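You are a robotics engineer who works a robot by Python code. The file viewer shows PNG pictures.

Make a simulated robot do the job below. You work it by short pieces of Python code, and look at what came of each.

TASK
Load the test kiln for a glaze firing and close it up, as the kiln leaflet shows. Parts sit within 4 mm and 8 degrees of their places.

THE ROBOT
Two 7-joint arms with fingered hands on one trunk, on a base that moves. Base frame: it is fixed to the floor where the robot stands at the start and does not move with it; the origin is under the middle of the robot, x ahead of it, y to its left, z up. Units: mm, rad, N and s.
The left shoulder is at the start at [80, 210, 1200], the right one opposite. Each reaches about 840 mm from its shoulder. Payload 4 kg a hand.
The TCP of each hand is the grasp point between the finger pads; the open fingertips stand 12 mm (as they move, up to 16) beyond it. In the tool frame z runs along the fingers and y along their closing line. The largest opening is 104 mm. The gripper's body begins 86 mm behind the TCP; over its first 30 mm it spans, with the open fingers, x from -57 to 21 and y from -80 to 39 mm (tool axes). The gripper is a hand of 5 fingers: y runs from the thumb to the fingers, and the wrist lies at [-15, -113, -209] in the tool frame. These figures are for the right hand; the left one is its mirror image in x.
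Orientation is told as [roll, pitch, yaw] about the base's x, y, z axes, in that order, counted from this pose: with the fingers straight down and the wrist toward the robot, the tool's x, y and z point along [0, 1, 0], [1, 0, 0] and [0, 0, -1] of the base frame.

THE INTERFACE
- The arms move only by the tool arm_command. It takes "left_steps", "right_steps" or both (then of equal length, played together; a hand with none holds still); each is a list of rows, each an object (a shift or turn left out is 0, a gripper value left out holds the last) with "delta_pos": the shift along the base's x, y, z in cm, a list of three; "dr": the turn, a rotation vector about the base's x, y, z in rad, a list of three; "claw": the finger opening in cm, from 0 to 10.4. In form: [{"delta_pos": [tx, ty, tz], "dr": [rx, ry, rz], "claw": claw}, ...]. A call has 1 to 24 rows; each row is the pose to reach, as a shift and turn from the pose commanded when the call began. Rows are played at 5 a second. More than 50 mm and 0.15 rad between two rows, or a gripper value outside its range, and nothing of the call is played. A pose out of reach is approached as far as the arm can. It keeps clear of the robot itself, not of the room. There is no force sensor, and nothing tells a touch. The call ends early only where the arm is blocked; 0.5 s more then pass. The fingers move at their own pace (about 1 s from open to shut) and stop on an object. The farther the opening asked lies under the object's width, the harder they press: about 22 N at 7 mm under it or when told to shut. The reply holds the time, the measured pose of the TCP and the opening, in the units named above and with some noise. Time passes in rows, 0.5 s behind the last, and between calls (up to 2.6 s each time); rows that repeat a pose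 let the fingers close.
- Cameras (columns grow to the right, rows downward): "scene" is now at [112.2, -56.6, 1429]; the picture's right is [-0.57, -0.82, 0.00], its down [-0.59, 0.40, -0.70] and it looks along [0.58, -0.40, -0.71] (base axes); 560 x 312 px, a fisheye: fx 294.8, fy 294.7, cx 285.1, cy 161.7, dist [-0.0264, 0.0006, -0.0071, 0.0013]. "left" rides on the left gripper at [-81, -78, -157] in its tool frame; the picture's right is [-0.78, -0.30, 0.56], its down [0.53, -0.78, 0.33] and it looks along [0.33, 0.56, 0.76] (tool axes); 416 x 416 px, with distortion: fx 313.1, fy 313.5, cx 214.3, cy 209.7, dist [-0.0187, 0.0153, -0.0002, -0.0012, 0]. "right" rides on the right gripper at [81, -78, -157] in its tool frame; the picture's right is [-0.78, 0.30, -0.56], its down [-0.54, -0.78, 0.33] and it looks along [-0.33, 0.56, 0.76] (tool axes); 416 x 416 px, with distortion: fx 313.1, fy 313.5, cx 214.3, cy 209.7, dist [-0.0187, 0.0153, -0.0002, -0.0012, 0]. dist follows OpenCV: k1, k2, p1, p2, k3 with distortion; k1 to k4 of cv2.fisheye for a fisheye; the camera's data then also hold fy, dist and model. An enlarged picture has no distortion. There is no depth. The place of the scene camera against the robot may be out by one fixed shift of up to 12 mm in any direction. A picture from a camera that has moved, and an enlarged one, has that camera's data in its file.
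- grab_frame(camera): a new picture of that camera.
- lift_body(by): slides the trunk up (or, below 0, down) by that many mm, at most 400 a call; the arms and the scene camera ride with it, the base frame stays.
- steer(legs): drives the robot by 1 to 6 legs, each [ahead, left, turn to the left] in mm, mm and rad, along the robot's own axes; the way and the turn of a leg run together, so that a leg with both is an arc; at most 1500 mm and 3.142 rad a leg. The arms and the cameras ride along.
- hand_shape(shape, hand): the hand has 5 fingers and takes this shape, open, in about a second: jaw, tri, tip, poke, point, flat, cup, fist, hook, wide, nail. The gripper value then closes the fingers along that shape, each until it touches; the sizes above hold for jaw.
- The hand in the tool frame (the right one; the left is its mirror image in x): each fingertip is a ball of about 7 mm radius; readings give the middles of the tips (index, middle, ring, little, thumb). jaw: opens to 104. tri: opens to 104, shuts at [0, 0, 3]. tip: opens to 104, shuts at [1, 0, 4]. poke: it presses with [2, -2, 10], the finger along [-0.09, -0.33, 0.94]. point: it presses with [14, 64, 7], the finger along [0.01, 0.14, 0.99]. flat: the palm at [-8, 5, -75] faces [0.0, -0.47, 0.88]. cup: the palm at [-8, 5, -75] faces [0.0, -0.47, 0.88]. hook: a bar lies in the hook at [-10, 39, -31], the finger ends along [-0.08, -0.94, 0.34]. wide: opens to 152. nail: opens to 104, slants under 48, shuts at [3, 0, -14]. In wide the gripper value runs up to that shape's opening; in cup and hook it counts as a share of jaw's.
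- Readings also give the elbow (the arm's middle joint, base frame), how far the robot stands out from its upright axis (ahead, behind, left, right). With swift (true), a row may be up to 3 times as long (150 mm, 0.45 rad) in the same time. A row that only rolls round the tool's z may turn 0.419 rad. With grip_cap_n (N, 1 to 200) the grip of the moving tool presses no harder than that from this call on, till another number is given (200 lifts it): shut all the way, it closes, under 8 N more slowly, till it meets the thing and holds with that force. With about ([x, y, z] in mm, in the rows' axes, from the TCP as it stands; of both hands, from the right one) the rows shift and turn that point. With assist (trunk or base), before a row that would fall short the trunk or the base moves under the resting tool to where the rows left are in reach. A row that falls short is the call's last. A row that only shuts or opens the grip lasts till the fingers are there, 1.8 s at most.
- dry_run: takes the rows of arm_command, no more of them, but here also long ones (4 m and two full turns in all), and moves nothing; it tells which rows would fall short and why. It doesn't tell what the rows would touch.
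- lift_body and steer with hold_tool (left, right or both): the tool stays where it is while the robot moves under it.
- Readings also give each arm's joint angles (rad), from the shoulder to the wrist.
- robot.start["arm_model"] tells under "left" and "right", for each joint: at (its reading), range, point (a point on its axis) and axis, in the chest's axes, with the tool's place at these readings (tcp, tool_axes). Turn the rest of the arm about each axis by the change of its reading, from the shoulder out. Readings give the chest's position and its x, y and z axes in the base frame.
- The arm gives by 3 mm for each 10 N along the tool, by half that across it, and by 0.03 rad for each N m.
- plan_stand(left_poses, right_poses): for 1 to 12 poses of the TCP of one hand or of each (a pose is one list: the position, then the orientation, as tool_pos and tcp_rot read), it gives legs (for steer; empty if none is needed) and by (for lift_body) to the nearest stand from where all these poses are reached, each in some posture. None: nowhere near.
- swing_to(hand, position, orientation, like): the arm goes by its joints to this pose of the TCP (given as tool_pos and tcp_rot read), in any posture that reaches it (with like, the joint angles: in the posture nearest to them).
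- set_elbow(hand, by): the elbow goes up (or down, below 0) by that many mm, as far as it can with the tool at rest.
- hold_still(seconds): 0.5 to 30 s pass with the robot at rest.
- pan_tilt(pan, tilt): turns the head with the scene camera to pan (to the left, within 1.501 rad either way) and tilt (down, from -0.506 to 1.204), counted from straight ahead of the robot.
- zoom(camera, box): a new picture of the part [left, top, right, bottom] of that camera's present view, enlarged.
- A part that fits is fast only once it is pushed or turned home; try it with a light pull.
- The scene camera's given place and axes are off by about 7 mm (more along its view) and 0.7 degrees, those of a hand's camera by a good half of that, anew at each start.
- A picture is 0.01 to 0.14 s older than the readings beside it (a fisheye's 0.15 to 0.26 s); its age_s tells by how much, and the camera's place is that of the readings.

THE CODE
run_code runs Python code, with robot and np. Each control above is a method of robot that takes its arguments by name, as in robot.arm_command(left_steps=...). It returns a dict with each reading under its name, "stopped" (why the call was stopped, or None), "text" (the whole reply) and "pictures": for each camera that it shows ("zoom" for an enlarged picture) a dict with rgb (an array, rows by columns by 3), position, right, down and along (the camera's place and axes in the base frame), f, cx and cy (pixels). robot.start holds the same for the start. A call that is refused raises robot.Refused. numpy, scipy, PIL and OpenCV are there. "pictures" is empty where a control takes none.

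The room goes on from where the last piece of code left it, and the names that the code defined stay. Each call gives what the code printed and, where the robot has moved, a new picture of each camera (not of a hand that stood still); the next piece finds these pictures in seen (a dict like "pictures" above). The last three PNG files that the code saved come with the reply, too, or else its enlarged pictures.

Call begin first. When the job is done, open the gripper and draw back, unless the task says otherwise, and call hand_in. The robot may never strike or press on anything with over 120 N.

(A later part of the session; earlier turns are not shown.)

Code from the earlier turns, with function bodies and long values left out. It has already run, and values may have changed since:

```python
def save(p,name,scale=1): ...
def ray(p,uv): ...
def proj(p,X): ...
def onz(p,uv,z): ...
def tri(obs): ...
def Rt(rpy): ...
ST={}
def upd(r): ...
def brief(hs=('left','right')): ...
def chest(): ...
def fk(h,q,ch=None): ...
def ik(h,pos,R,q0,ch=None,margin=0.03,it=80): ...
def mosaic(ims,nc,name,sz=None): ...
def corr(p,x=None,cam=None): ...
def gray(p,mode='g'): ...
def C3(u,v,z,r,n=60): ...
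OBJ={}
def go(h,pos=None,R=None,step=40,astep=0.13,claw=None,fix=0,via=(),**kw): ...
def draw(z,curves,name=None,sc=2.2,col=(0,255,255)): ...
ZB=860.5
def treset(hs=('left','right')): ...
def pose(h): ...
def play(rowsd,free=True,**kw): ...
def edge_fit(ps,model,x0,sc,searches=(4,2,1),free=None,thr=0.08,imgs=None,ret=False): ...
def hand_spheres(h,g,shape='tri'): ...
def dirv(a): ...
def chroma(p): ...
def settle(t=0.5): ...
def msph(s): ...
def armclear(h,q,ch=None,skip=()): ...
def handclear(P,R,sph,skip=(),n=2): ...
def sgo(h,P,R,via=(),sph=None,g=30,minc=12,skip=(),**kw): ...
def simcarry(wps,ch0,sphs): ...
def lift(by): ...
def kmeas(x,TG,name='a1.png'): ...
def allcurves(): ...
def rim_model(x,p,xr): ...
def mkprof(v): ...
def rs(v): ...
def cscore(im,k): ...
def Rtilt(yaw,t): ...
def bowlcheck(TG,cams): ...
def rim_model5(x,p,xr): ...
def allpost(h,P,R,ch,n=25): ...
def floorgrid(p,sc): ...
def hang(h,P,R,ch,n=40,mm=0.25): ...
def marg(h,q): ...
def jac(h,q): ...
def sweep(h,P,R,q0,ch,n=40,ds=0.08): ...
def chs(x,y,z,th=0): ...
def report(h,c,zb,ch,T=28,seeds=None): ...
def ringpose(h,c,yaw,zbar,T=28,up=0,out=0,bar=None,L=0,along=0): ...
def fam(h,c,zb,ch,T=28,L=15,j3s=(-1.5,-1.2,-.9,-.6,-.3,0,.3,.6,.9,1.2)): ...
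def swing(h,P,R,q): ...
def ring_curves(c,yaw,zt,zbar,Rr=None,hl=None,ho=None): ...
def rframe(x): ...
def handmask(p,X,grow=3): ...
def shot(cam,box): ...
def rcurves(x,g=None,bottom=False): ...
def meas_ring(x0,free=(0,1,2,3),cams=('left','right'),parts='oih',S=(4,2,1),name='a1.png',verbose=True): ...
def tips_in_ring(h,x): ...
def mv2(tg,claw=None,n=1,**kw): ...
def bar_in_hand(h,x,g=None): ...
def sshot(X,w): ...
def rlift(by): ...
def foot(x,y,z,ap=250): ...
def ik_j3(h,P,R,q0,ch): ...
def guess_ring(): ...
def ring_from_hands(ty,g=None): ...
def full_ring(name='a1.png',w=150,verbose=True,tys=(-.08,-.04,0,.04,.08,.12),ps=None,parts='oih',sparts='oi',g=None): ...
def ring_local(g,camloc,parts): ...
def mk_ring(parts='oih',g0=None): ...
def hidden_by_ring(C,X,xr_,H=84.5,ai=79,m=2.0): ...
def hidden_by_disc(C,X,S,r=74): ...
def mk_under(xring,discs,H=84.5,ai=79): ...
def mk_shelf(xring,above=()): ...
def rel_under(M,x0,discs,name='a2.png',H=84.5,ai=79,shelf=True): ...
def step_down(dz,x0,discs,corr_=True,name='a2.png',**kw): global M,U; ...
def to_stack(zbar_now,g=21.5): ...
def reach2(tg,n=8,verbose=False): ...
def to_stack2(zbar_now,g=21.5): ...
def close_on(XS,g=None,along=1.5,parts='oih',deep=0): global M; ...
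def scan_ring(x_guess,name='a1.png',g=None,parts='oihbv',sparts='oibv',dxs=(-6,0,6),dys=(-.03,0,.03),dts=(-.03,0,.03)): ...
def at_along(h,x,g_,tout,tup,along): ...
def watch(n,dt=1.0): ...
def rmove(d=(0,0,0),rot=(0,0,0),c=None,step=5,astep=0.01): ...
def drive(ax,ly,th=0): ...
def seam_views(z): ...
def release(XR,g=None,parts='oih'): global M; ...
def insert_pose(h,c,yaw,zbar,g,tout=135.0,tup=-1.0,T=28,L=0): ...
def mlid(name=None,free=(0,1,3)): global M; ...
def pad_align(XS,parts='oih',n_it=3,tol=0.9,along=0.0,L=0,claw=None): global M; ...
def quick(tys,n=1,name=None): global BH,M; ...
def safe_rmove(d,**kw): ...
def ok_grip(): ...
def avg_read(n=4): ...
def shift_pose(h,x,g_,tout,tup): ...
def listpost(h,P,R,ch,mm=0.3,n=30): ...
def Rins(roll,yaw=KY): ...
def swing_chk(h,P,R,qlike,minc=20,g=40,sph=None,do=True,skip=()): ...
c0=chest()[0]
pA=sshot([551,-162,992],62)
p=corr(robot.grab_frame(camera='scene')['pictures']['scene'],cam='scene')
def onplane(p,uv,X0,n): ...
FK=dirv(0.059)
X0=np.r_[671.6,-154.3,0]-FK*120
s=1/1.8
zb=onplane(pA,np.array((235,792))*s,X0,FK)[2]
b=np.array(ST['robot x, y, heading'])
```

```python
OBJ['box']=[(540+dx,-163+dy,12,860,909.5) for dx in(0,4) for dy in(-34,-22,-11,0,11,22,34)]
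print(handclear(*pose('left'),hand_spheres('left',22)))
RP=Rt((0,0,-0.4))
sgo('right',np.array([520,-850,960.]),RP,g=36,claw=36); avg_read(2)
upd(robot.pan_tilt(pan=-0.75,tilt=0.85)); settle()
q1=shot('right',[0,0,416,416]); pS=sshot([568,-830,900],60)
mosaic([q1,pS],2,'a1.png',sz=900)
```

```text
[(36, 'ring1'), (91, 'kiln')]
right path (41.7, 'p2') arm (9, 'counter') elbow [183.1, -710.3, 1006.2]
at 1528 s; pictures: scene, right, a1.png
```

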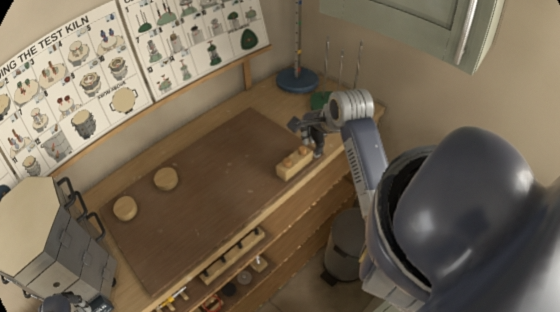

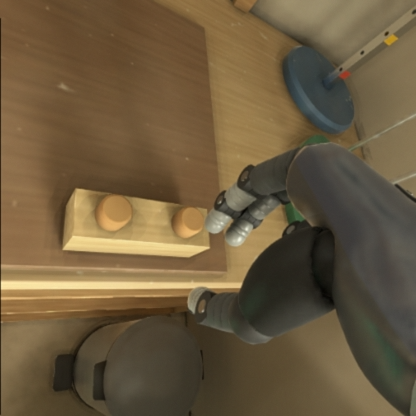

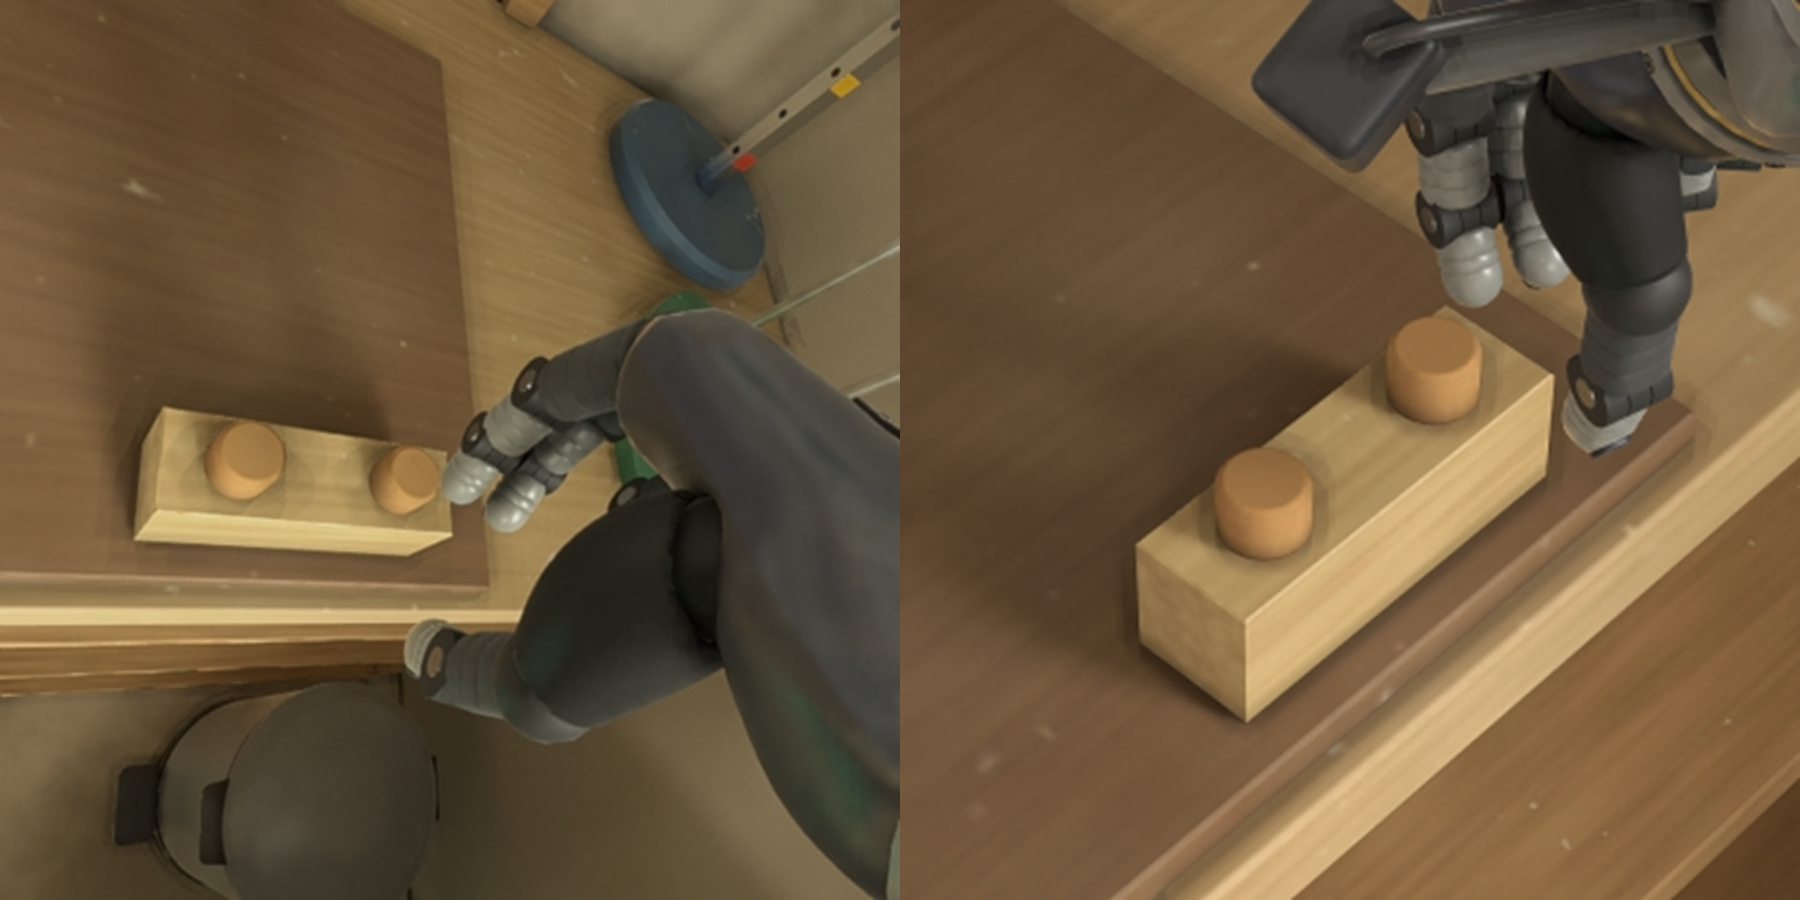

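```python
def hshot(h,X,w):
    p=corr(robot.grab_frame(camera=h)['pictures'][h],cam=h); u,v=proj(p,X); u=np.clip(u,w/2,416-w/2); v=np.clip(v,w/2,416-w/2)
    return shot(h,[round(u-w/2),round(v-w/2),round(u-w/2)+w,round(v-w/2)+w])
PV={}
for k,X in(('p1',(566,-800,905)),('p2',(571,-862,905))): PV[k]=[hshot('right',X,72),sshot(X,52)]
def head_model(x,p,xr):
    # x: centre of top (3), r, H, rt ; upright head with rounded edges
    r,H,rt=x[3:6]; d=p['position'][:2]-xr[:2]; a0=np.arctan2(d[1],d[0]); half=np.arccos(min(xr[3]/np.linalg.norm(d),1)); X=[];T=[];O=[]
    for s in(-1,1):
        o=dirv(a0+s*half)
        for z in np.linspace(-H+4,-3.5,12): X.append(o*r+[0,0,z]); T.append([0,0,1.]); O.append(o)
    for a in a0+np.linspace(-half+0.4,half-0.4,18): X.append(dirv(a)*(r-1)+[0,0,-H]); T.append(dirv(a+np.pi/2)); O.append(dirv(a)+[0,0,-1])
    for a in a0+np.pi+np.linspace(-1.1,1.1,16): X.append(dirv(a)*(r-1)+[0,0,-1.0]); T.append(dirv(a+np.pi/2)); O.append(dirv(a)+[0,0,1])
    return np.array(X)+x[:3],np.array(T),np.array(O),np.zeros(len(X))
PH={}; ims=[]
for k,X in(('p1',(566,-800,914)),('p2',(571,-862,914))):
    ps=PV[k]; t=tri([(p,np.array(np.nonzero((chroma(p)>np.percentile(chroma(p),96))&(np.hypot(*(np.indices(p['rgb'].shape[:2])-p['rgb'].shape[0]/2))<p['rgb'].shape[0]*0.33)))[::-1].mean(1)) for p in ps]); 
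    x,i=edge_fit(ps+ps,head_model,np.r_[X,13,18,10],[1]*6,(5,3,1.5,0.9),free=[0,1,2,3,4],thr=0.06,imgs=[gray(p) for p in ps]+[chroma(p) for p in ps]); print(k,t,x,i); PH[k]=x
    ims+=[draw(p,[C3(*x[:2],x[2]-1,x[3]-1),C3(*x[:2],x[2]-x[4],x[3]-1)],sc=480/p['rgb'].shape[0]) for p in ps]
mosaic(ims,4,'a1.png')
rlift(60); brief(('right',)); print(armclear('right',np.array(ST['right_joint angles'])))
```

```text
p1 (array([ 532.531, -780.256,  971.659]), [6.9, 6.9]) [ 561.597 -795.838  919.466   11.584   17.882   10.   ] (139, 186, [56, 40, 57, 33])
p2 (array([ 585.759, -856.138,  877.957]), [11.7, 11.7]) [ 564.044 -853.35   922.11    11.322   17.558   10.   ] (161, 197, [52, 47, 57, 41])
right [522.0, -846.9, 1020.2] [0.006, -0.002, -0.401] gap 34.6 q [1.278, 0.466, -0.7, 1.74, 0.382, -1.433, -0.056] elb [178.7, -711.1, 1064.4]
t 1529.6 base [78.7, -378.0, -0.003] chest [82.3, -380.3, 1341.8] stopped None
(58, 'counter')
at 1530 s; pictures: scene, right, left, a1.png
```

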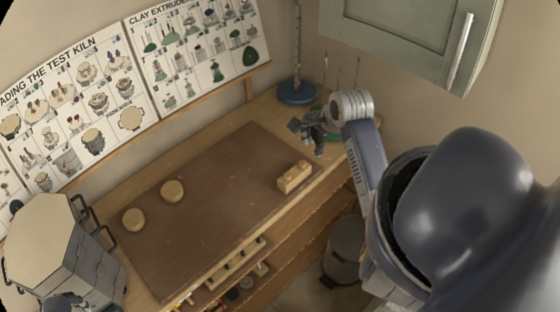

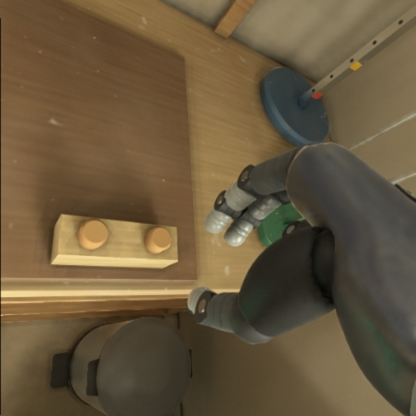

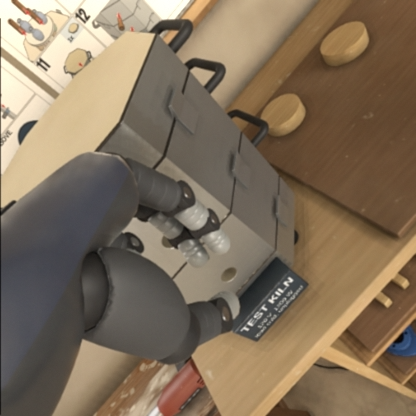

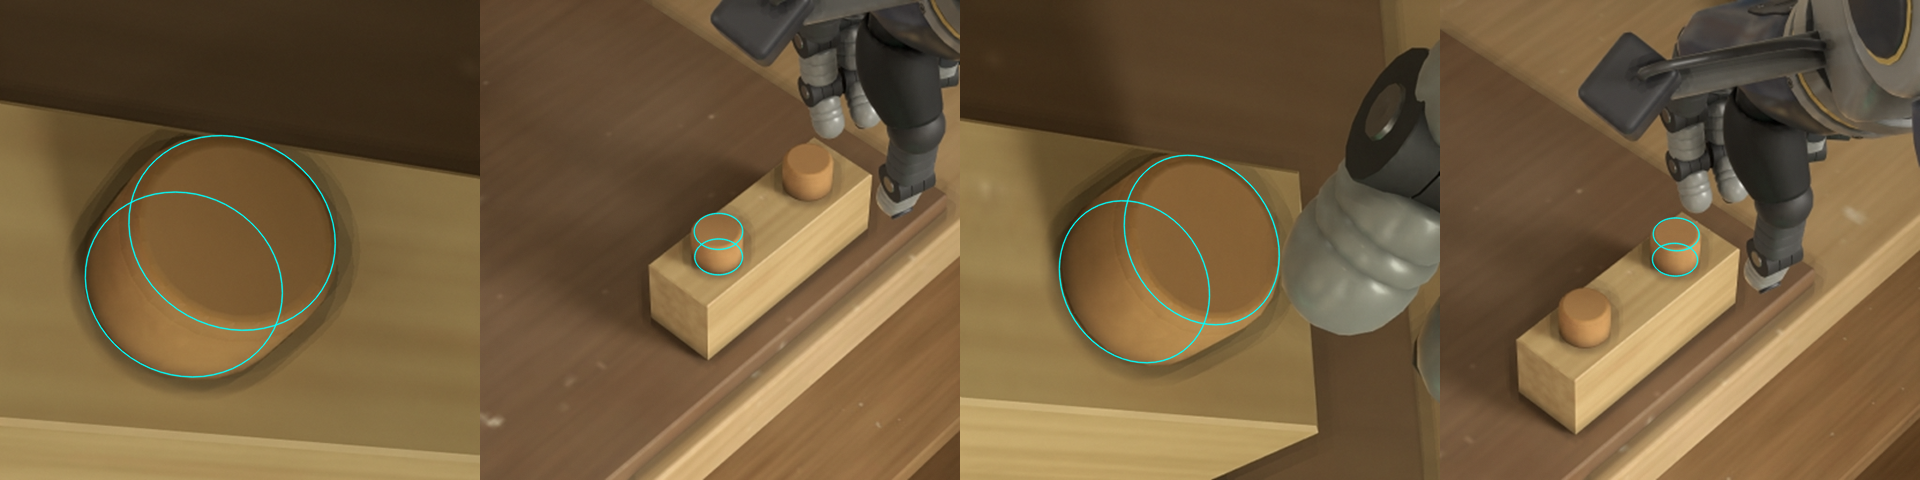

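```python
s=560/900
for bt,tp in(((346,720),(346,622)),((240,648),(237,546)),((648,474),(653,377))):
    B=onz(pS,np.array(bt)*s,ZB); d=ray(pS,np.array(tp)*s); t=((B-pS['position'])[:2]@d[:2])/(d[:2]@d[:2]); print(B.round(1),(pS['position']+d*t).round(1))
R2=Rt((0,0,-1.25)); P2=np.array([592,-815,950.]); sgo('right',P2,R2,g=36); avg_read(2); brief(('right',))
for k,X in(('p1',(565,-800,908)),('p2',(568,-860,908))): PV[k].append(hshot('right',X,80))
ims=[]
for k,X in(('p1',(565,-800,915)),('p2',(568,-860,915))):
    ps=PV[k]
    x,i=edge_fit(ps+ps,head_model,np.r_[X,12,18,10],[1]*6,(5,3,1.5,0.9),free=[0,1,2,3,4],thr=0.06,imgs=[gray(p) for p in ps]+[chroma(p) for p in ps]); print(k,x,i); PH[k]=x
    ims+=[draw(p,[C3(*x[:2],x[2]-1,x[3]-1),C3(*x[:2],x[2]-x[4],x[3]-1)],sc=480/p['rgb'].shape[0]) for p in ps]
mosaic(ims,3,'a1.png')
```

```text
[ 546.2 -774.9  860.5] [ 546.  -775.2  897.5]
[ 580.4 -771.   860.5] [ 580.1 -771.4  898.7]
[ 552.3 -885.5  860.5] [ 553.  -885.   896.3]
right path (30.7, 'p1') arm (102, 'counter') elbow [253.0, -701.3, 1076.1]
right [593.4, -813.6, 950.8] [-0.003, -0.002, -1.249] gap 34.6 q [0.756, 0.545, -0.684, 1.365, -0.25, -1.52, 1.124] elb [254.3, -697.1, 1078.1]
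t 1532.0 base [78.7, -378.0, -0.003] chest [81.1, -379.6, 1340.3] stopped None
p1 [ 562.702 -796.584  917.404   11.715   19.014   10.   ] (147, 225, [58, 41, 20, 57, 24, 25])
p2 [ 565.986 -855.877  918.131   11.55    18.103   10.   ] (174, 253, [53, 44, 47, 57, 25, 27])
at 1532 s; pictures: scene, right, a1.png
```

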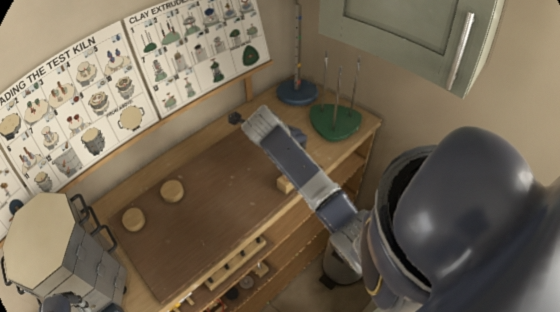

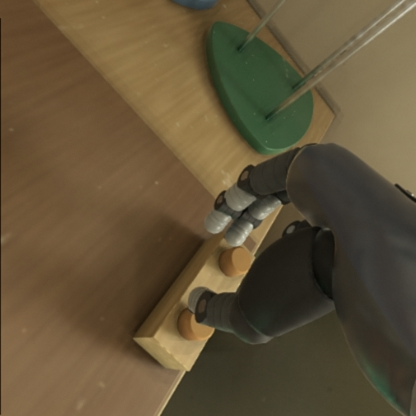

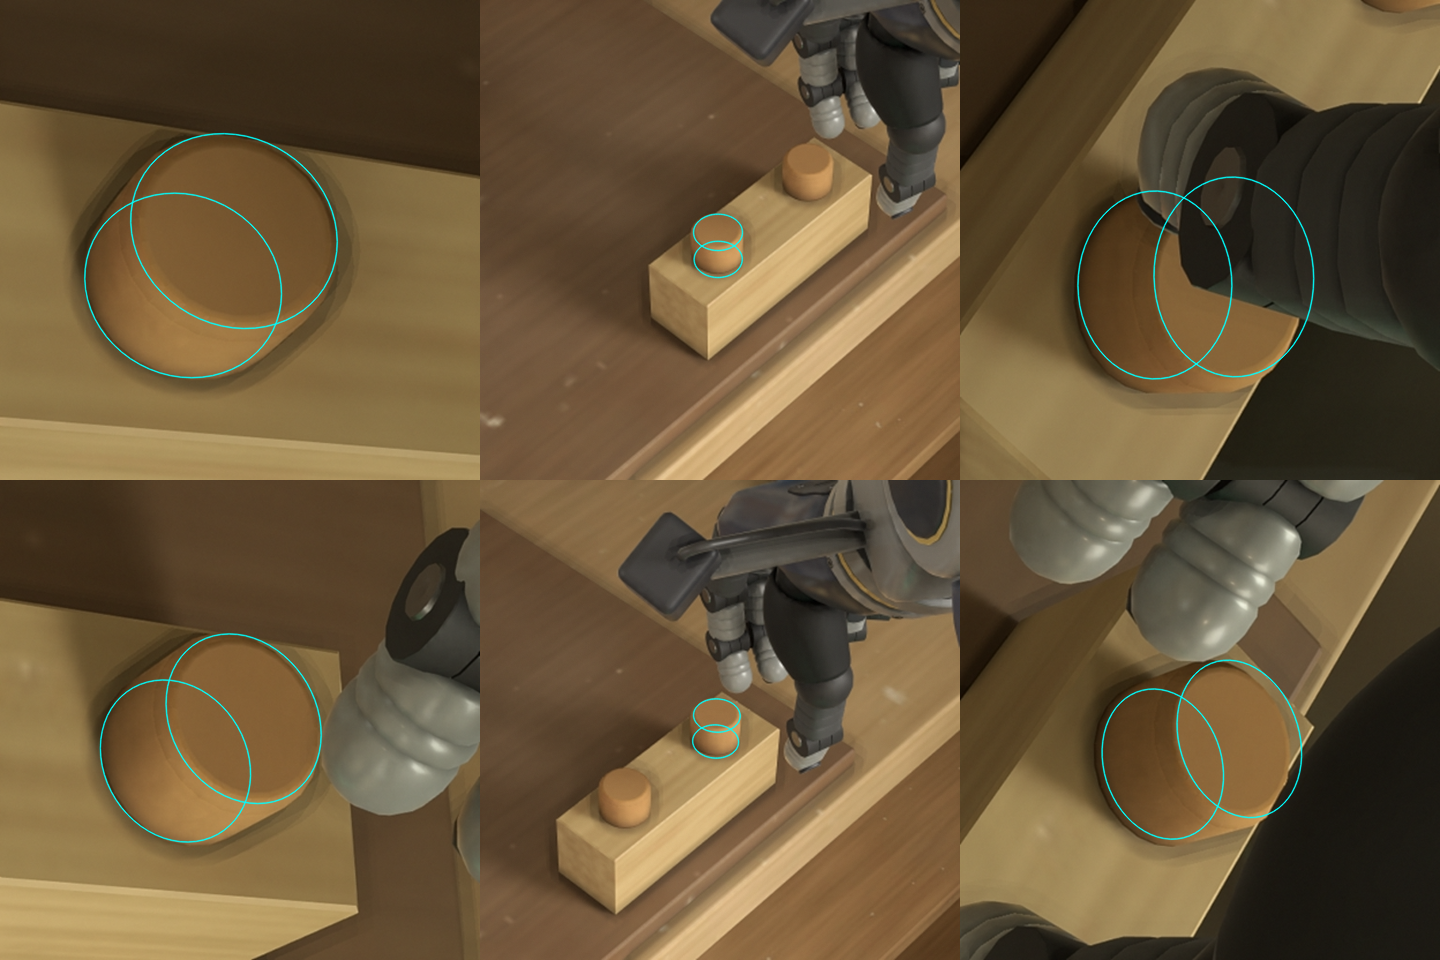

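```python
def head_model_m(x,p,xr):
    X,T,O,pol=head_model(x,p,xr); key=('hd',tuple(xr))
    if p.get('mk',(None,))[0]!=key: p['mk']=(key,handmask(p,head_model(xr,p,xr)[0],grow=1.5))
    ok=p['mk'][1]; return X[ok],T[ok],O[ok],pol[ok]
def meas_head(X,name='a1.png',free=(0,1)):
    avg_read(3); p=hshot('right',np.r_[X[:2],908],110); x0=np.r_[X[:2],917.6,12,19,10]
    x,i=edge_fit([p,p],head_model_m,x0,[1]*6,(4,2,1),free=list(free),thr=0.06,imgs=[gray(p),chroma(p)])
    P,R=pose('right'); print('head',x[:5].round(1),i,'in hand',(R.T@(x[:3]-P)).round(1))
    if name: draw(p,[C3(*x[:2],x[2]-1,x[3]-1),C3(*x[:2],x[2]-x[4],x[3]-1)],name,sc=2)
    return x
OBJ['p1']=[(563,-797,12,861,918)]; OBJ['p2']=[(567,-857,12,861,918)]
CH=np.array([0,1.0,0])
X1=np.array([563,-797.]); sgo('right',np.r_[X1,938]-RP@CH,RP,g=36,via=[(np.array([575,-805,950.]),RP)],minc=5,step=20)
x=meas_head(X1); x=meas_head(x,free=(0,1,3))
```

```text
right path (13.5, 'p1') arm (61, 'counter') elbow [183.9, -675.1, 1052.4]
head [ 562.4 -796.7  917.6   12.    19. ] (54, 74, [39, 35]) in hand [ 0.8  0.2 20.4]
head [ 562.4 -796.1  917.6   11.4   19. ] (84, 91, [44, 47]) in hand [ 1.5  0.  20.4]
at 1536 s; pictures: scene, right, a1.png
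```

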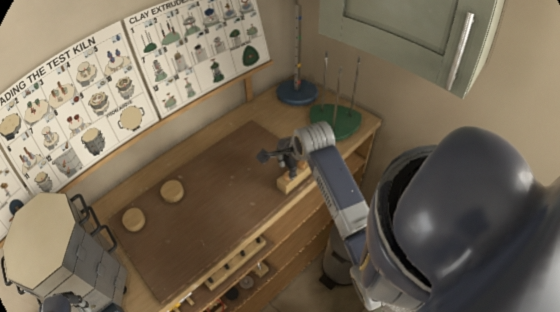

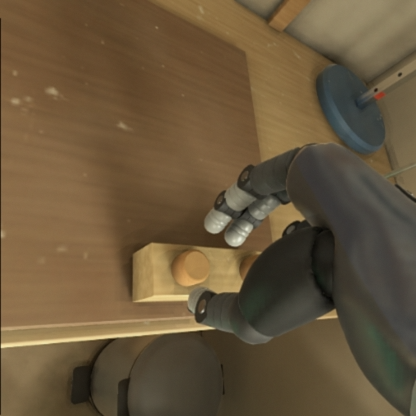

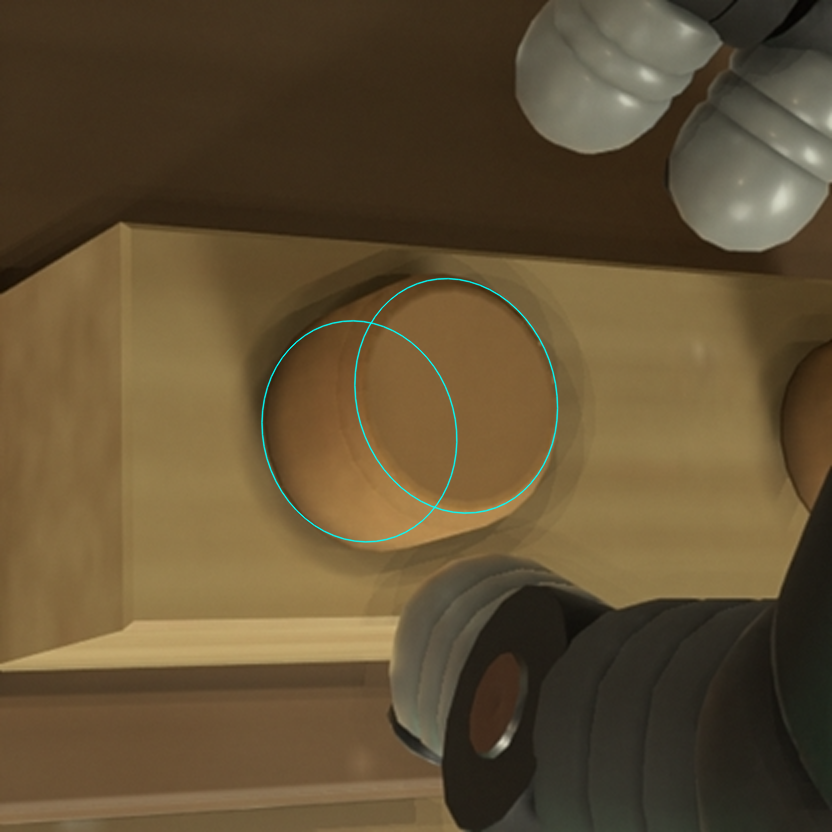

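```python
X1=np.array([562.4,-796.4]); go('right',np.r_[X1,910.3]-RP@CH,RP,step=5)
def meas_head(X,name='a1.png',free=(0,1)):
    avg_read(3); p=hshot('right',np.r_[X[:2],908],110); x0=np.r_[X[:2],917.6,11.6,19,10]
    x,i=edge_fit([p,p],head_model_m,x0,[1]*6,(3,1.5,0.9),free=list(free),thr=0.06,imgs=[gray(p),chroma(p)])
    P,R=pose('right'); print('head',x[:5].round(1),i,'in hand',(R.T@(x[:3]-P)).round(1))
    if name: draw(p,[C3(*x[:2],x[2]-1,x[3]-1),C3(*x[:2],x[2]-x[4],x[3]-1)],name,sc=2)
    return x
for it in range(3):
    x=meas_head(X1); tgt=np.r_[x[:2],910.3]-RP@CH; d=tgt-pose('right')[0]; print('need',d.round(1))
    if np.linalg.norm(d[:2])<0.7 and abs(d[2])<1.0: break
    go('right',tgt,RP)
print(ST['right_fingertips'])
```

```text
head [ 562.4 -795.6  917.6   11.6   19. ] (75, 103, [54, 49]) in hand [ 0.6  0.8 -6.2]
need [ 0.   0.6 -1.1]
head [ 562.7 -796.1  917.6   11.6   19. ] (78, 99, [50, 49]) in hand [ 0.2  1.2 -6. ]
need [ 0.2  0.1 -1.3]
head [ 562.9 -796.9  917.6   11.6   19. ] (78, 102, [53, 49]) in hand [-0.4  1.2 -5.7]
need [ 0.  -0.5 -1.6]
[[8.9, 25.2, 4.6], [-9.2, 25.0, 4.0], [-24.9, -7.1, -55.0], [-35.7, -7.5, -61.9], [0.1, -26.2, 3.3]]
at 1542 s; pictures: scene, right, a1.png
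```

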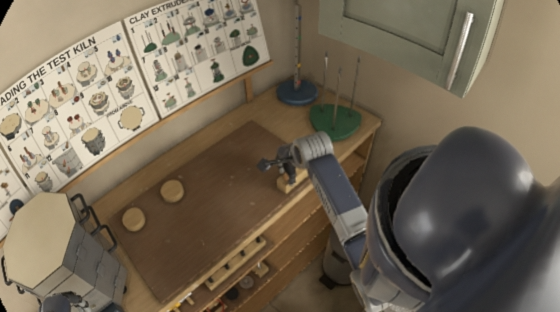

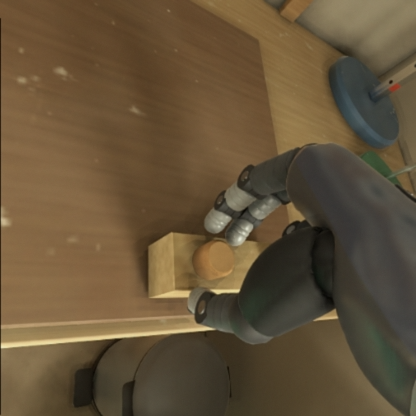

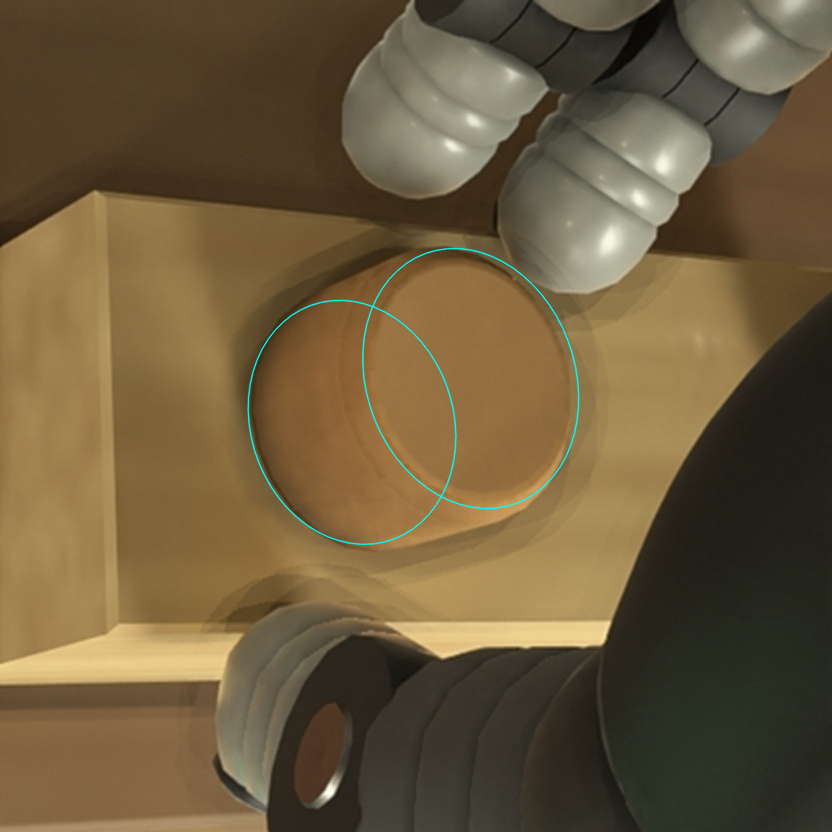

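```python
play({'right':[{'claw':2.6}]*2},grip_cap_n=7); play({'right':[{'claw':2.1}]*2}); play({'right':[{'claw':1.4}]*4}); 
print(ST['right_finger_gap'],ST['right_fingertips']); x=meas_head(X1,name='a2.png')
P,R=pose('right'); go('right',P+[0,0,12],R,step=3); settle(); q1=hshot('right',np.r_[X1,912],130); s1=sshot(np.r_[X1,915],52)
print(ST['right_finger_gap']); mosaic([q1,s1],2,'a1.png',sz=800)
```

```text
26.1 [[8.7, 17.4, 2.9], [-8.7, 18.2, 2.5], [-25.3, -4.9, -64.8], [-36.8, -5.7, -70.0], [0.1, -17.5, 1.9]]
head [ 561.5 -796.6  917.6   11.6   19. ] (69, 98, [50, 48]) in hand [ 0.4  0.5 -7.2]
note right reading off by [-1.686  0.281 -4.725] [ 3.355  4.499 -0.837]
19.3
at 1549 s; pictures: scene, right, a2.png, a1.png
```

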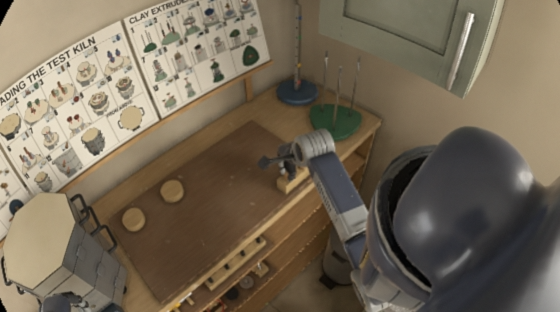

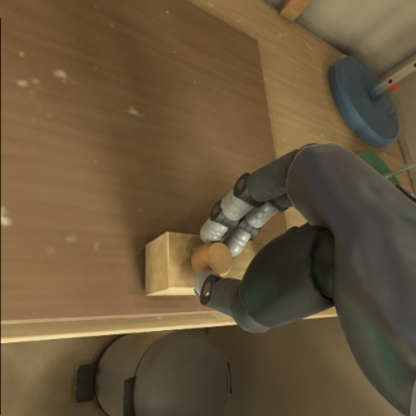

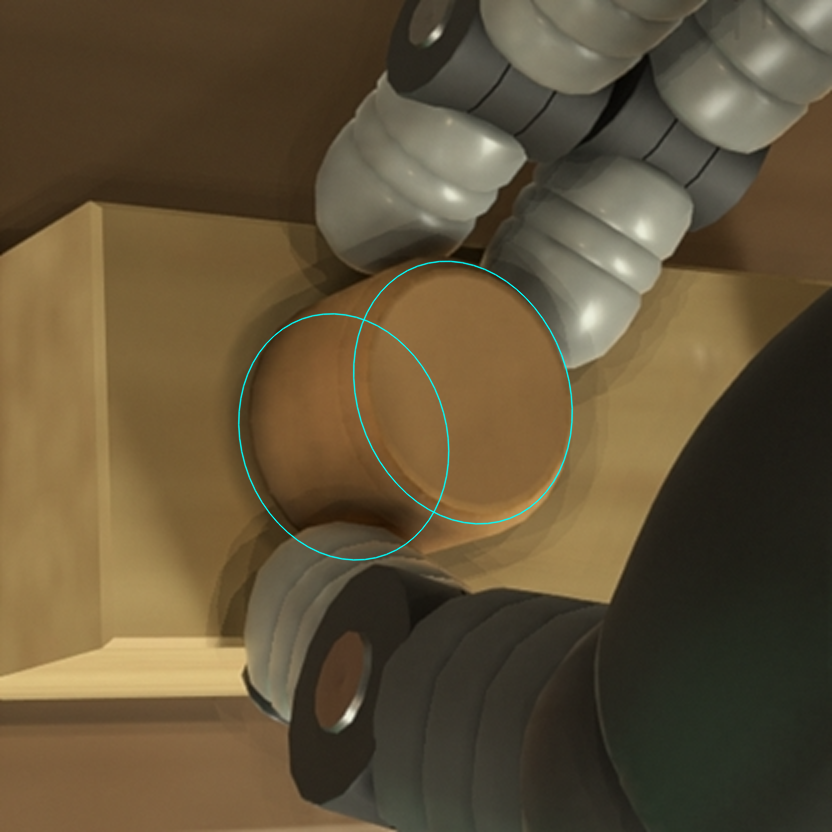

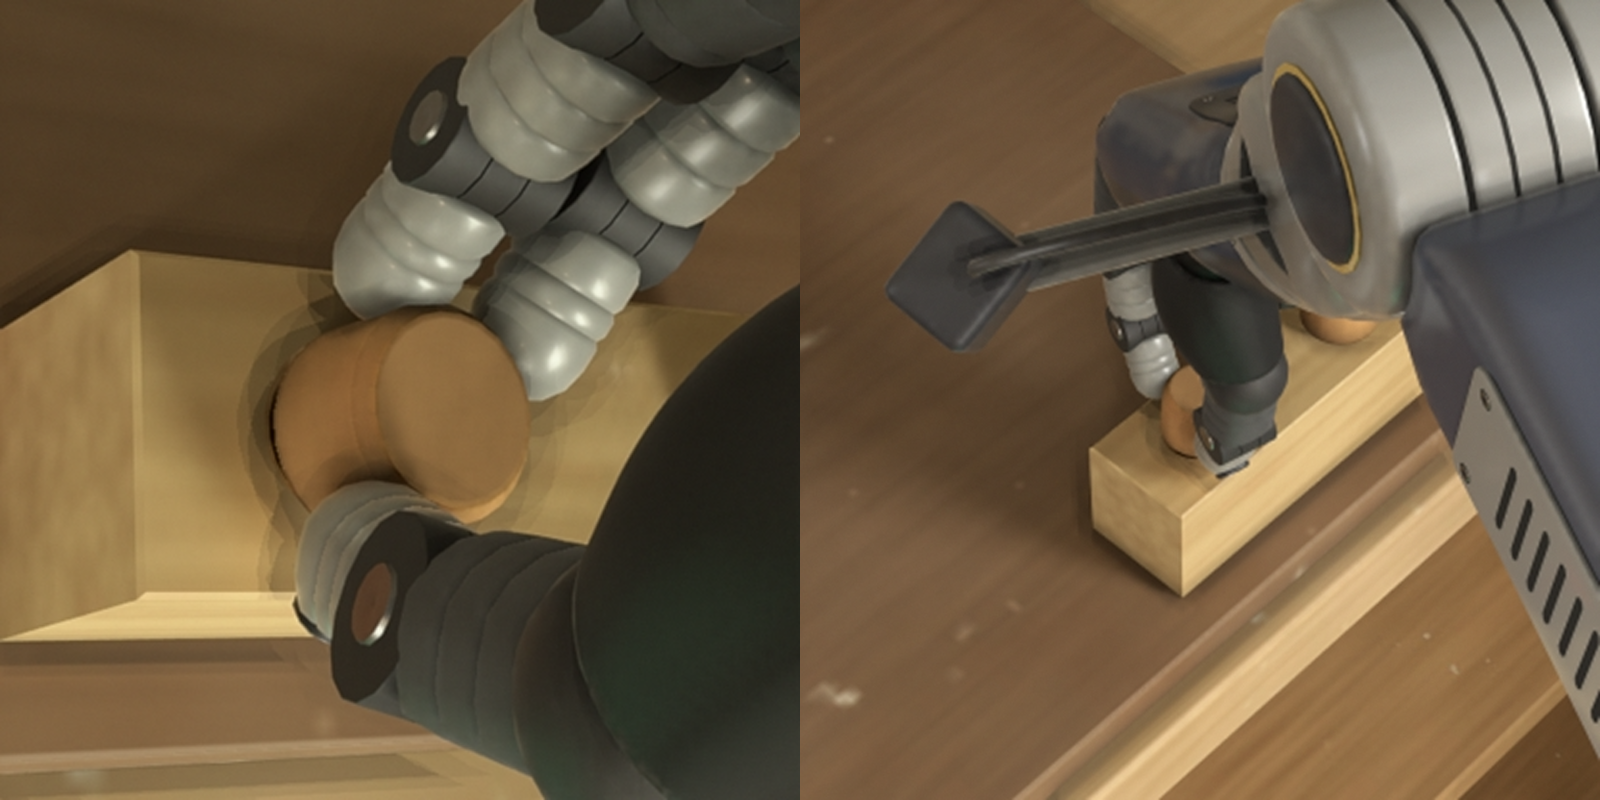

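```python
avg_read(2); print(pose('right')[0])
print('block corner',onz(s1,np.array((1183-800,596))*560/800,ZB).round(1))
P,R=pose('right'); go('right',P+[0,0,14],R,step=3); avg_read(2); print(pose('right')[0]-P)
s2=sshot(np.r_[X1,915],52)
P,R=pose('right'); go('right',P+[0,0,30],R,step=4); avg_read(2); print(pose('right')[0]-P,ST['right_finger_gap'])
q1=hshot('right',pose('right')[0]-[0,0,20],130); s1=sshot(np.r_[X1,930],52); mosaic([s2,q1,s1],3,'a1.png',sz=640)
```

```text
[ 559.2  -796.55  917.55]
block corner [ 545.7 -774.8  860.5]
[ 0.5  -0.45 12.8 ]
[-0.7   1.85 30.45] 16.6
at 1554 s; pictures: scene, right, a1.png
```

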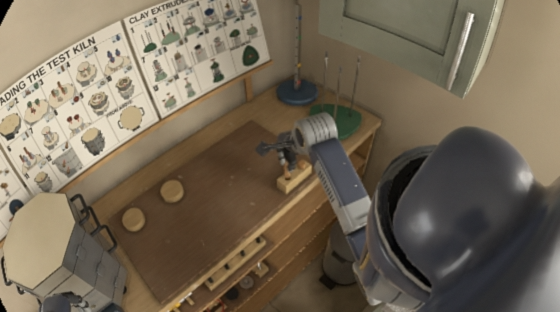

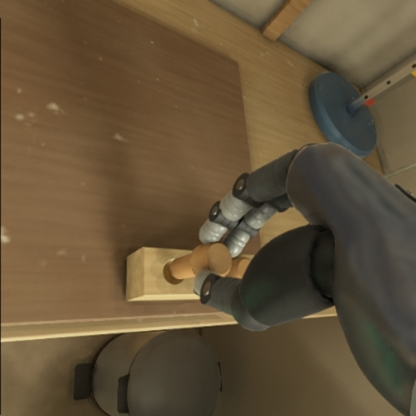

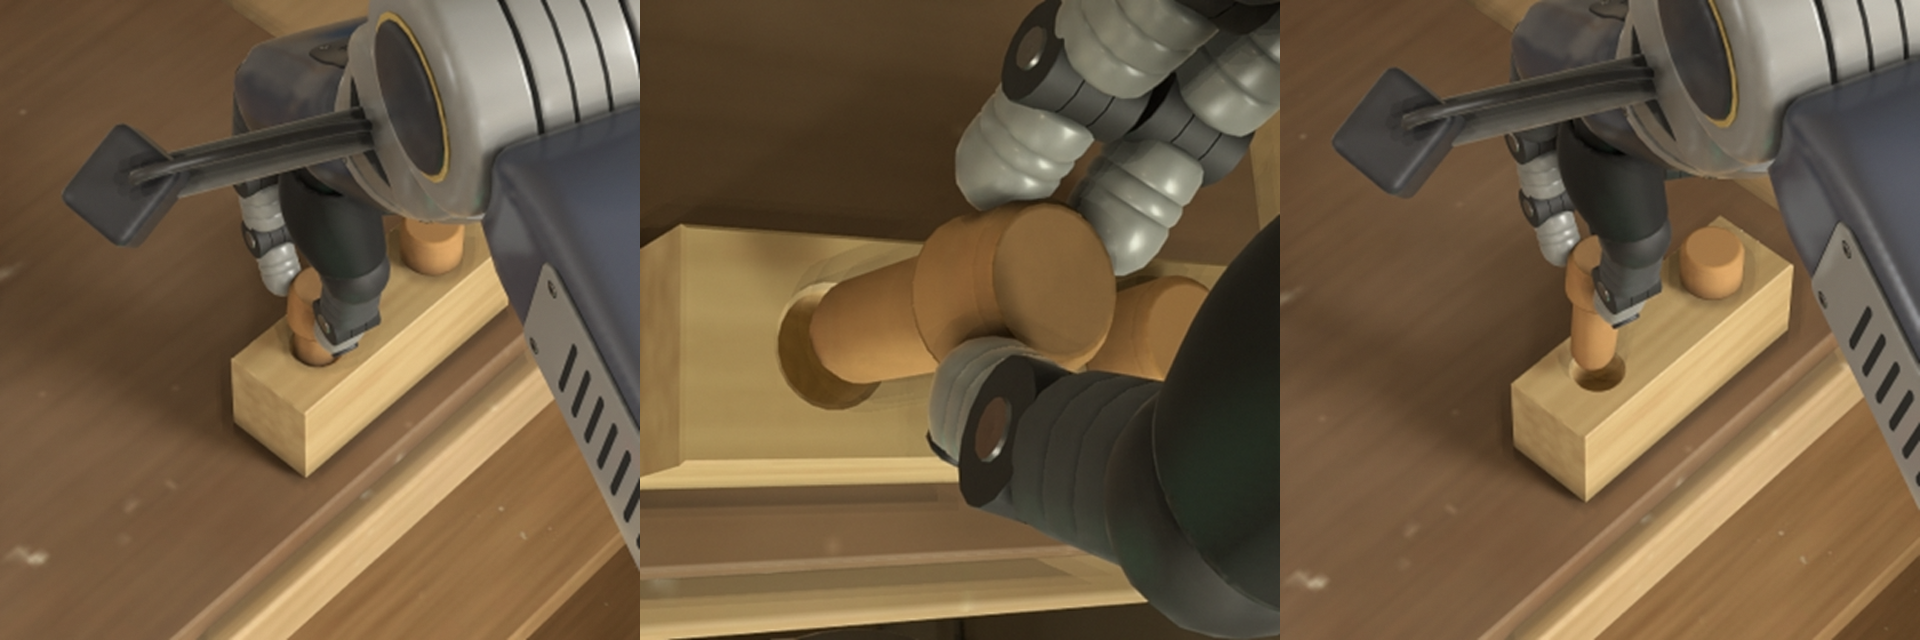

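```python
P,R=pose('right'); sgo('right',np.array([490,-720,1030.]),R,via=[(P+[0,0,45],R)],g=20,skip=('p1','block'),step=25)
OBJ.pop('p1')
b=np.array(ST['robot x, y, heading']); drive(-5-b[0],-20-b[1]); settle(); treset(); brief()
def plug_sph(L=36):
    return np.array([[0,1,z,12] for z in(0,5)]+[[0,1,z,9] for z in np.linspace(15,12+L-8,5)],float)
SPH=np.r_[hand_spheres('right',20),plug_sph()]
for roll in(1.3,1.57,1.9):
    R=Rins(roll,0.059)
    for zh in(949,1035):
        P=np.array([552,-162,zh])-R[:,2]*12-R@CH; print(roll,zh,handclear(P,R,hand_spheres('right',20),n=3))
    for cz in(1280,1220):
        listpost('right',np.array([500,-165,949.]),R,chs(*chest()[0][:2],cz),mm=0.45,n=14)
```

```text
right path (51.9, 'p2') arm (65, 'counter') elbow [159.2, -636.2, 1042.7]
left [391.8, 174.0, 1060.7] [-0.004, -0.2, -0.323] gap 20.9 q [1.815, 0.709, -1.894, 2.337, 0.578, -1.124, 0.192] elb [19.5, 379.5, 1117.5]
right [408.6, -359.9, 1031.7] [0.004, 0.008, -0.408] gap 17.3 q [1.192, 0.185, -0.836, 2.107, 0.096, -1.59, 0.112] elb [78.1, -276.1, 1041.6]
t 1559.1 base [1.5, -18.9, -0.01] chest [2.5, -18.5, 1341.4] stopped None
1.3 949 [(-1, 'ring1'), (16, 'kiln'), (18, 'box')]
1.3 1035 [(-1, 'ring1'), (81, 'kiln'), (83, 'box')]
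1.57 949 [(-1, 'ring1'), (13, 'kiln'), (14, 'box')]
1.57 1035 [(-1, 'ring1'), (75, 'kiln'), (76, 'box')]
1.9 949 [(-2, 'ring1'), (7, 'kiln'), (11, 'box')]
1.9 1035 [(-2, 'ring1'), (71, 'kiln'), (73, 'box')]
at 1559 s; pictures: scene, right, left
```

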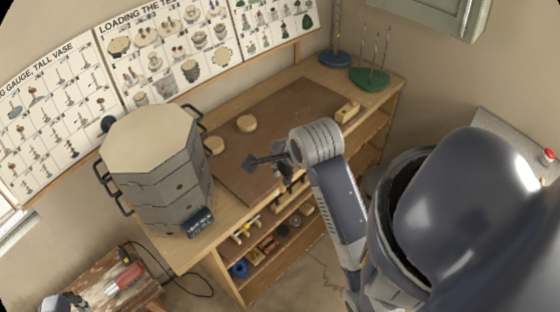

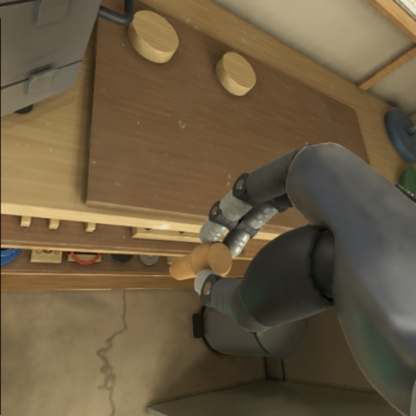

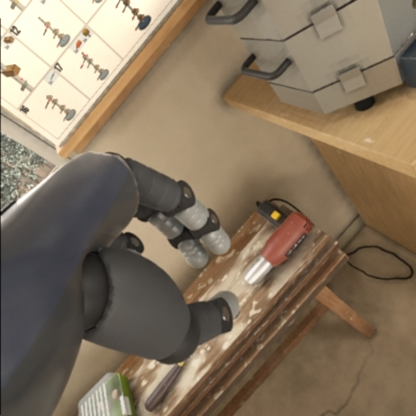

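```python
def listpost2(h,P,R,ch,mm=0.3,n=24):
    last=[]
    for m,q in allpost(h,P,R,ch,n):
        el=fk(h,q,ch)[2][3]
        if m>mm and all(np.abs(q-l).max()>0.6 for l in last) and el[1]<ch[0][1]-200: print('  ',m,q.round(2),el.round(0),armclear(h,q,ch)); last.append(q)
for bx,cz in((0,1280),(0,1200),(-60,1250)):
    for roll in(1.4,):
        for X in((475,-166,949),(540,-162,1035)):
            print(bx,cz,roll,X); listpost2('right',np.array(X,float),Rins(roll,0.059),chs(bx,-19,cz))
```

```text
0 1280 1.4 (475, -166, 949)
   0.78 [ 0.16 -0.15 -0.73  1.38  1.24  1.23  0.23] [  16. -231.  986.] (225, 'box')
0 1280 1.4 (540, -162, 1035)
   0.82 [-0.11  0.06 -0.5   1.52  1.49  1.19 -0.1 ] [  79. -237.  980.] (178, 'ring1')
   0.72 [ 0.55  0.14 -1.26  1.52  1.6   1.29 -0.1 ] [  98. -262.  983.] (178, 'ring1')
0 1200 1.4 (475, -166, 949)
   0.79 [-0.17 -0.15 -0.47  1.67  1.38  1.22 -0.06] [  17. -247.  907.] (225, 'box')
   0.41 [ 1.15  0.31 -2.16  1.67  1.73  1.6  -0.06] [ 104. -326.  918.] (225, 'box')
0 1200 1.4 (540, -162, 1035)
   0.81 [-0.14  0.12 -0.48  1.74  1.63  1.2  -0.39] [  97. -234.  901.] (178, 'ring1')
   0.66 [ 0.44  0.23 -1.17  1.74  1.74  1.34 -0.37] [ 125. -270.  907.] (178, 'ring1')
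-60 1250 1.4 (475, -166, 949)
   0.8 [-0.12  0.04 -0.48  1.35  1.41  1.2   0.1 ] [  13. -237.  950.] (225, 'box')
   0.74 [ 0.56  0.09 -1.25  1.35  1.5   1.27  0.09] [  26. -255.  951.] (225, 'box')
-60 1250 1.4 (540, -162, 1035)
   0.85 [-0.09  0.26 -0.5   1.42  1.62  1.16 -0.18] [  78. -232.  956.] (178, 'ring1')
   0.63 [ 0.35  0.43 -1.18  1.42  1.87  1.38 -0.14] [ 122. -285.  975.] (178, 'ring1')
at 1559 s; pictures: none, as the robot has not moved
```

```python
RI=Rins(1.45,0.059)
OBJ['bench']=[(760+0.063*(-150-y),y,250,700,862) for y in range(-270,-1100,-40)]
c0=chest()[0]
for Pt in((470,-380,1050),(490,-400,1080)):
    q1,e=ik('right',np.array(Pt,float),RI,[0.7,0.1,-0.9,1.6,1.3,0.9,0.1]); q0=np.array(ST['right_joint angles']); print(q1.round(2),e)
    for t in np.linspace(0,1,7):
        q=q0+(q1-q0)*t; Pp,Rp,pts=fk('right',q); print('  ',Pp.round(0),pts[3].round(0),armclear('right',q),handclear(Pp,Rp,SPH))
```

```text
[ 0.55 -0.32 -0.18  1.68  0.58  0.34  0.85] 0.011285525657891864
   [ 406. -359. 1033.] [  78. -272. 1045.] (255, 'ring1') [(166, 'bench'), (179, 'ring1')]
   [ 466. -334. 1037.] [  72. -247. 1042.] (236, 'ring1') [(128, 'ring1'), (135, 'bench')]
   [ 509. -316. 1047.] [  61. -224. 1042.] (222, 'ring1') [(76, 'ring1'), (114, 'kiln')]
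   [ 532. -311. 1057.] [  45. -205. 1044.] (216, 'ring1') [(51, 'ring1'), (116, 'kiln')]
   [ 533. -322. 1062.] [  26. -188. 1048.] (220, 'ring1') [(55, 'ring1'), (131, 'kiln')]
   [ 513. -347. 1059.] [   3. -177. 1055.] (234, 'ring1') [(83, 'ring1'), (152, 'kiln')]
   [ 470. -380. 1050.] [ -21. -170. 1064.] (257, 'box') [(139, 'ring1'), (165, 'bench')]
[ 0.66 -0.25 -0.24  1.73  0.72  0.21  0.7 ] 0.10499215664942615
   [ 406. -359. 1033.] [  78. -272. 1045.] (255, 'ring1') [(166, 'bench'), (179, 'ring1')]
   [ 464. -334. 1040.] [  74. -251. 1042.] (240, 'ring1') [(130, 'ring1'), (138, 'bench')]
   [ 506. -317. 1055.] [  65. -231. 1042.] (228, 'ring1') [(79, 'ring1'), (123, 'kiln')]
   [ 532. -315. 1073.] [  53. -213. 1043.] (221, 'ring1') [(54, 'ring1'), (131, 'kiln')]
   [ 539. -330. 1085.] [  39. -197. 1045.] (222, 'ring1') [(56, 'ring1'), (153, 'kiln')]
   [ 525. -360. 1088.] [  22. -184. 1050.] (229, 'ring1') [(80, 'ring1'), (179, 'kiln')]
   [ 490. -400. 1080.] [   2. -174. 1056.] (244, 'ring1') [(135, 'ring1'), (183, 'bench')]
at 1559 s; pictures: none, as the robot has not moved
```

```python
swing_chk('right',np.array([490,-370,1060.]),RI,np.array([1.0,0.0,-1.3,1.65,1.3,0.6,0.4]),sph=SPH,minc=30)
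rlift(-60); print(ST['right_finger_gap'])
upd(robot.pan_tilt(pan=-0.35,tilt=0.8)); avg_read(2)
P,R=pose('right'); q1=hshot('right',P+R[:,2]*20,130); s1=sshot(P+R[:,2]*15,52); mosaic([q1,s1],2,'a1.png',sz=800)
```

```text
right q1 [ 0.75 -0.29 -0.39  1.68  0.64  0.32  0.74] margin 0.86 elbow [  -4. -161. 1060.] worst (42, 'ring1')
right want [ 0.75 -0.29 -0.39  1.68  0.64  0.32  0.74]
right [489.9, -370.2, 1059.9] [1.572, -0.122, -1.51] gap 16.3 q [0.73, -0.298, -0.372, 1.691, 0.642, 0.314, 0.731] elb [-3.8, -164.3, 1061.7]
t 1562.4 base [1.6, -18.9, -0.01] chest [2.3, -18.2, 1341.4] stopped None
16.3
at 1565 s; pictures: scene, right, left, a1.png
```

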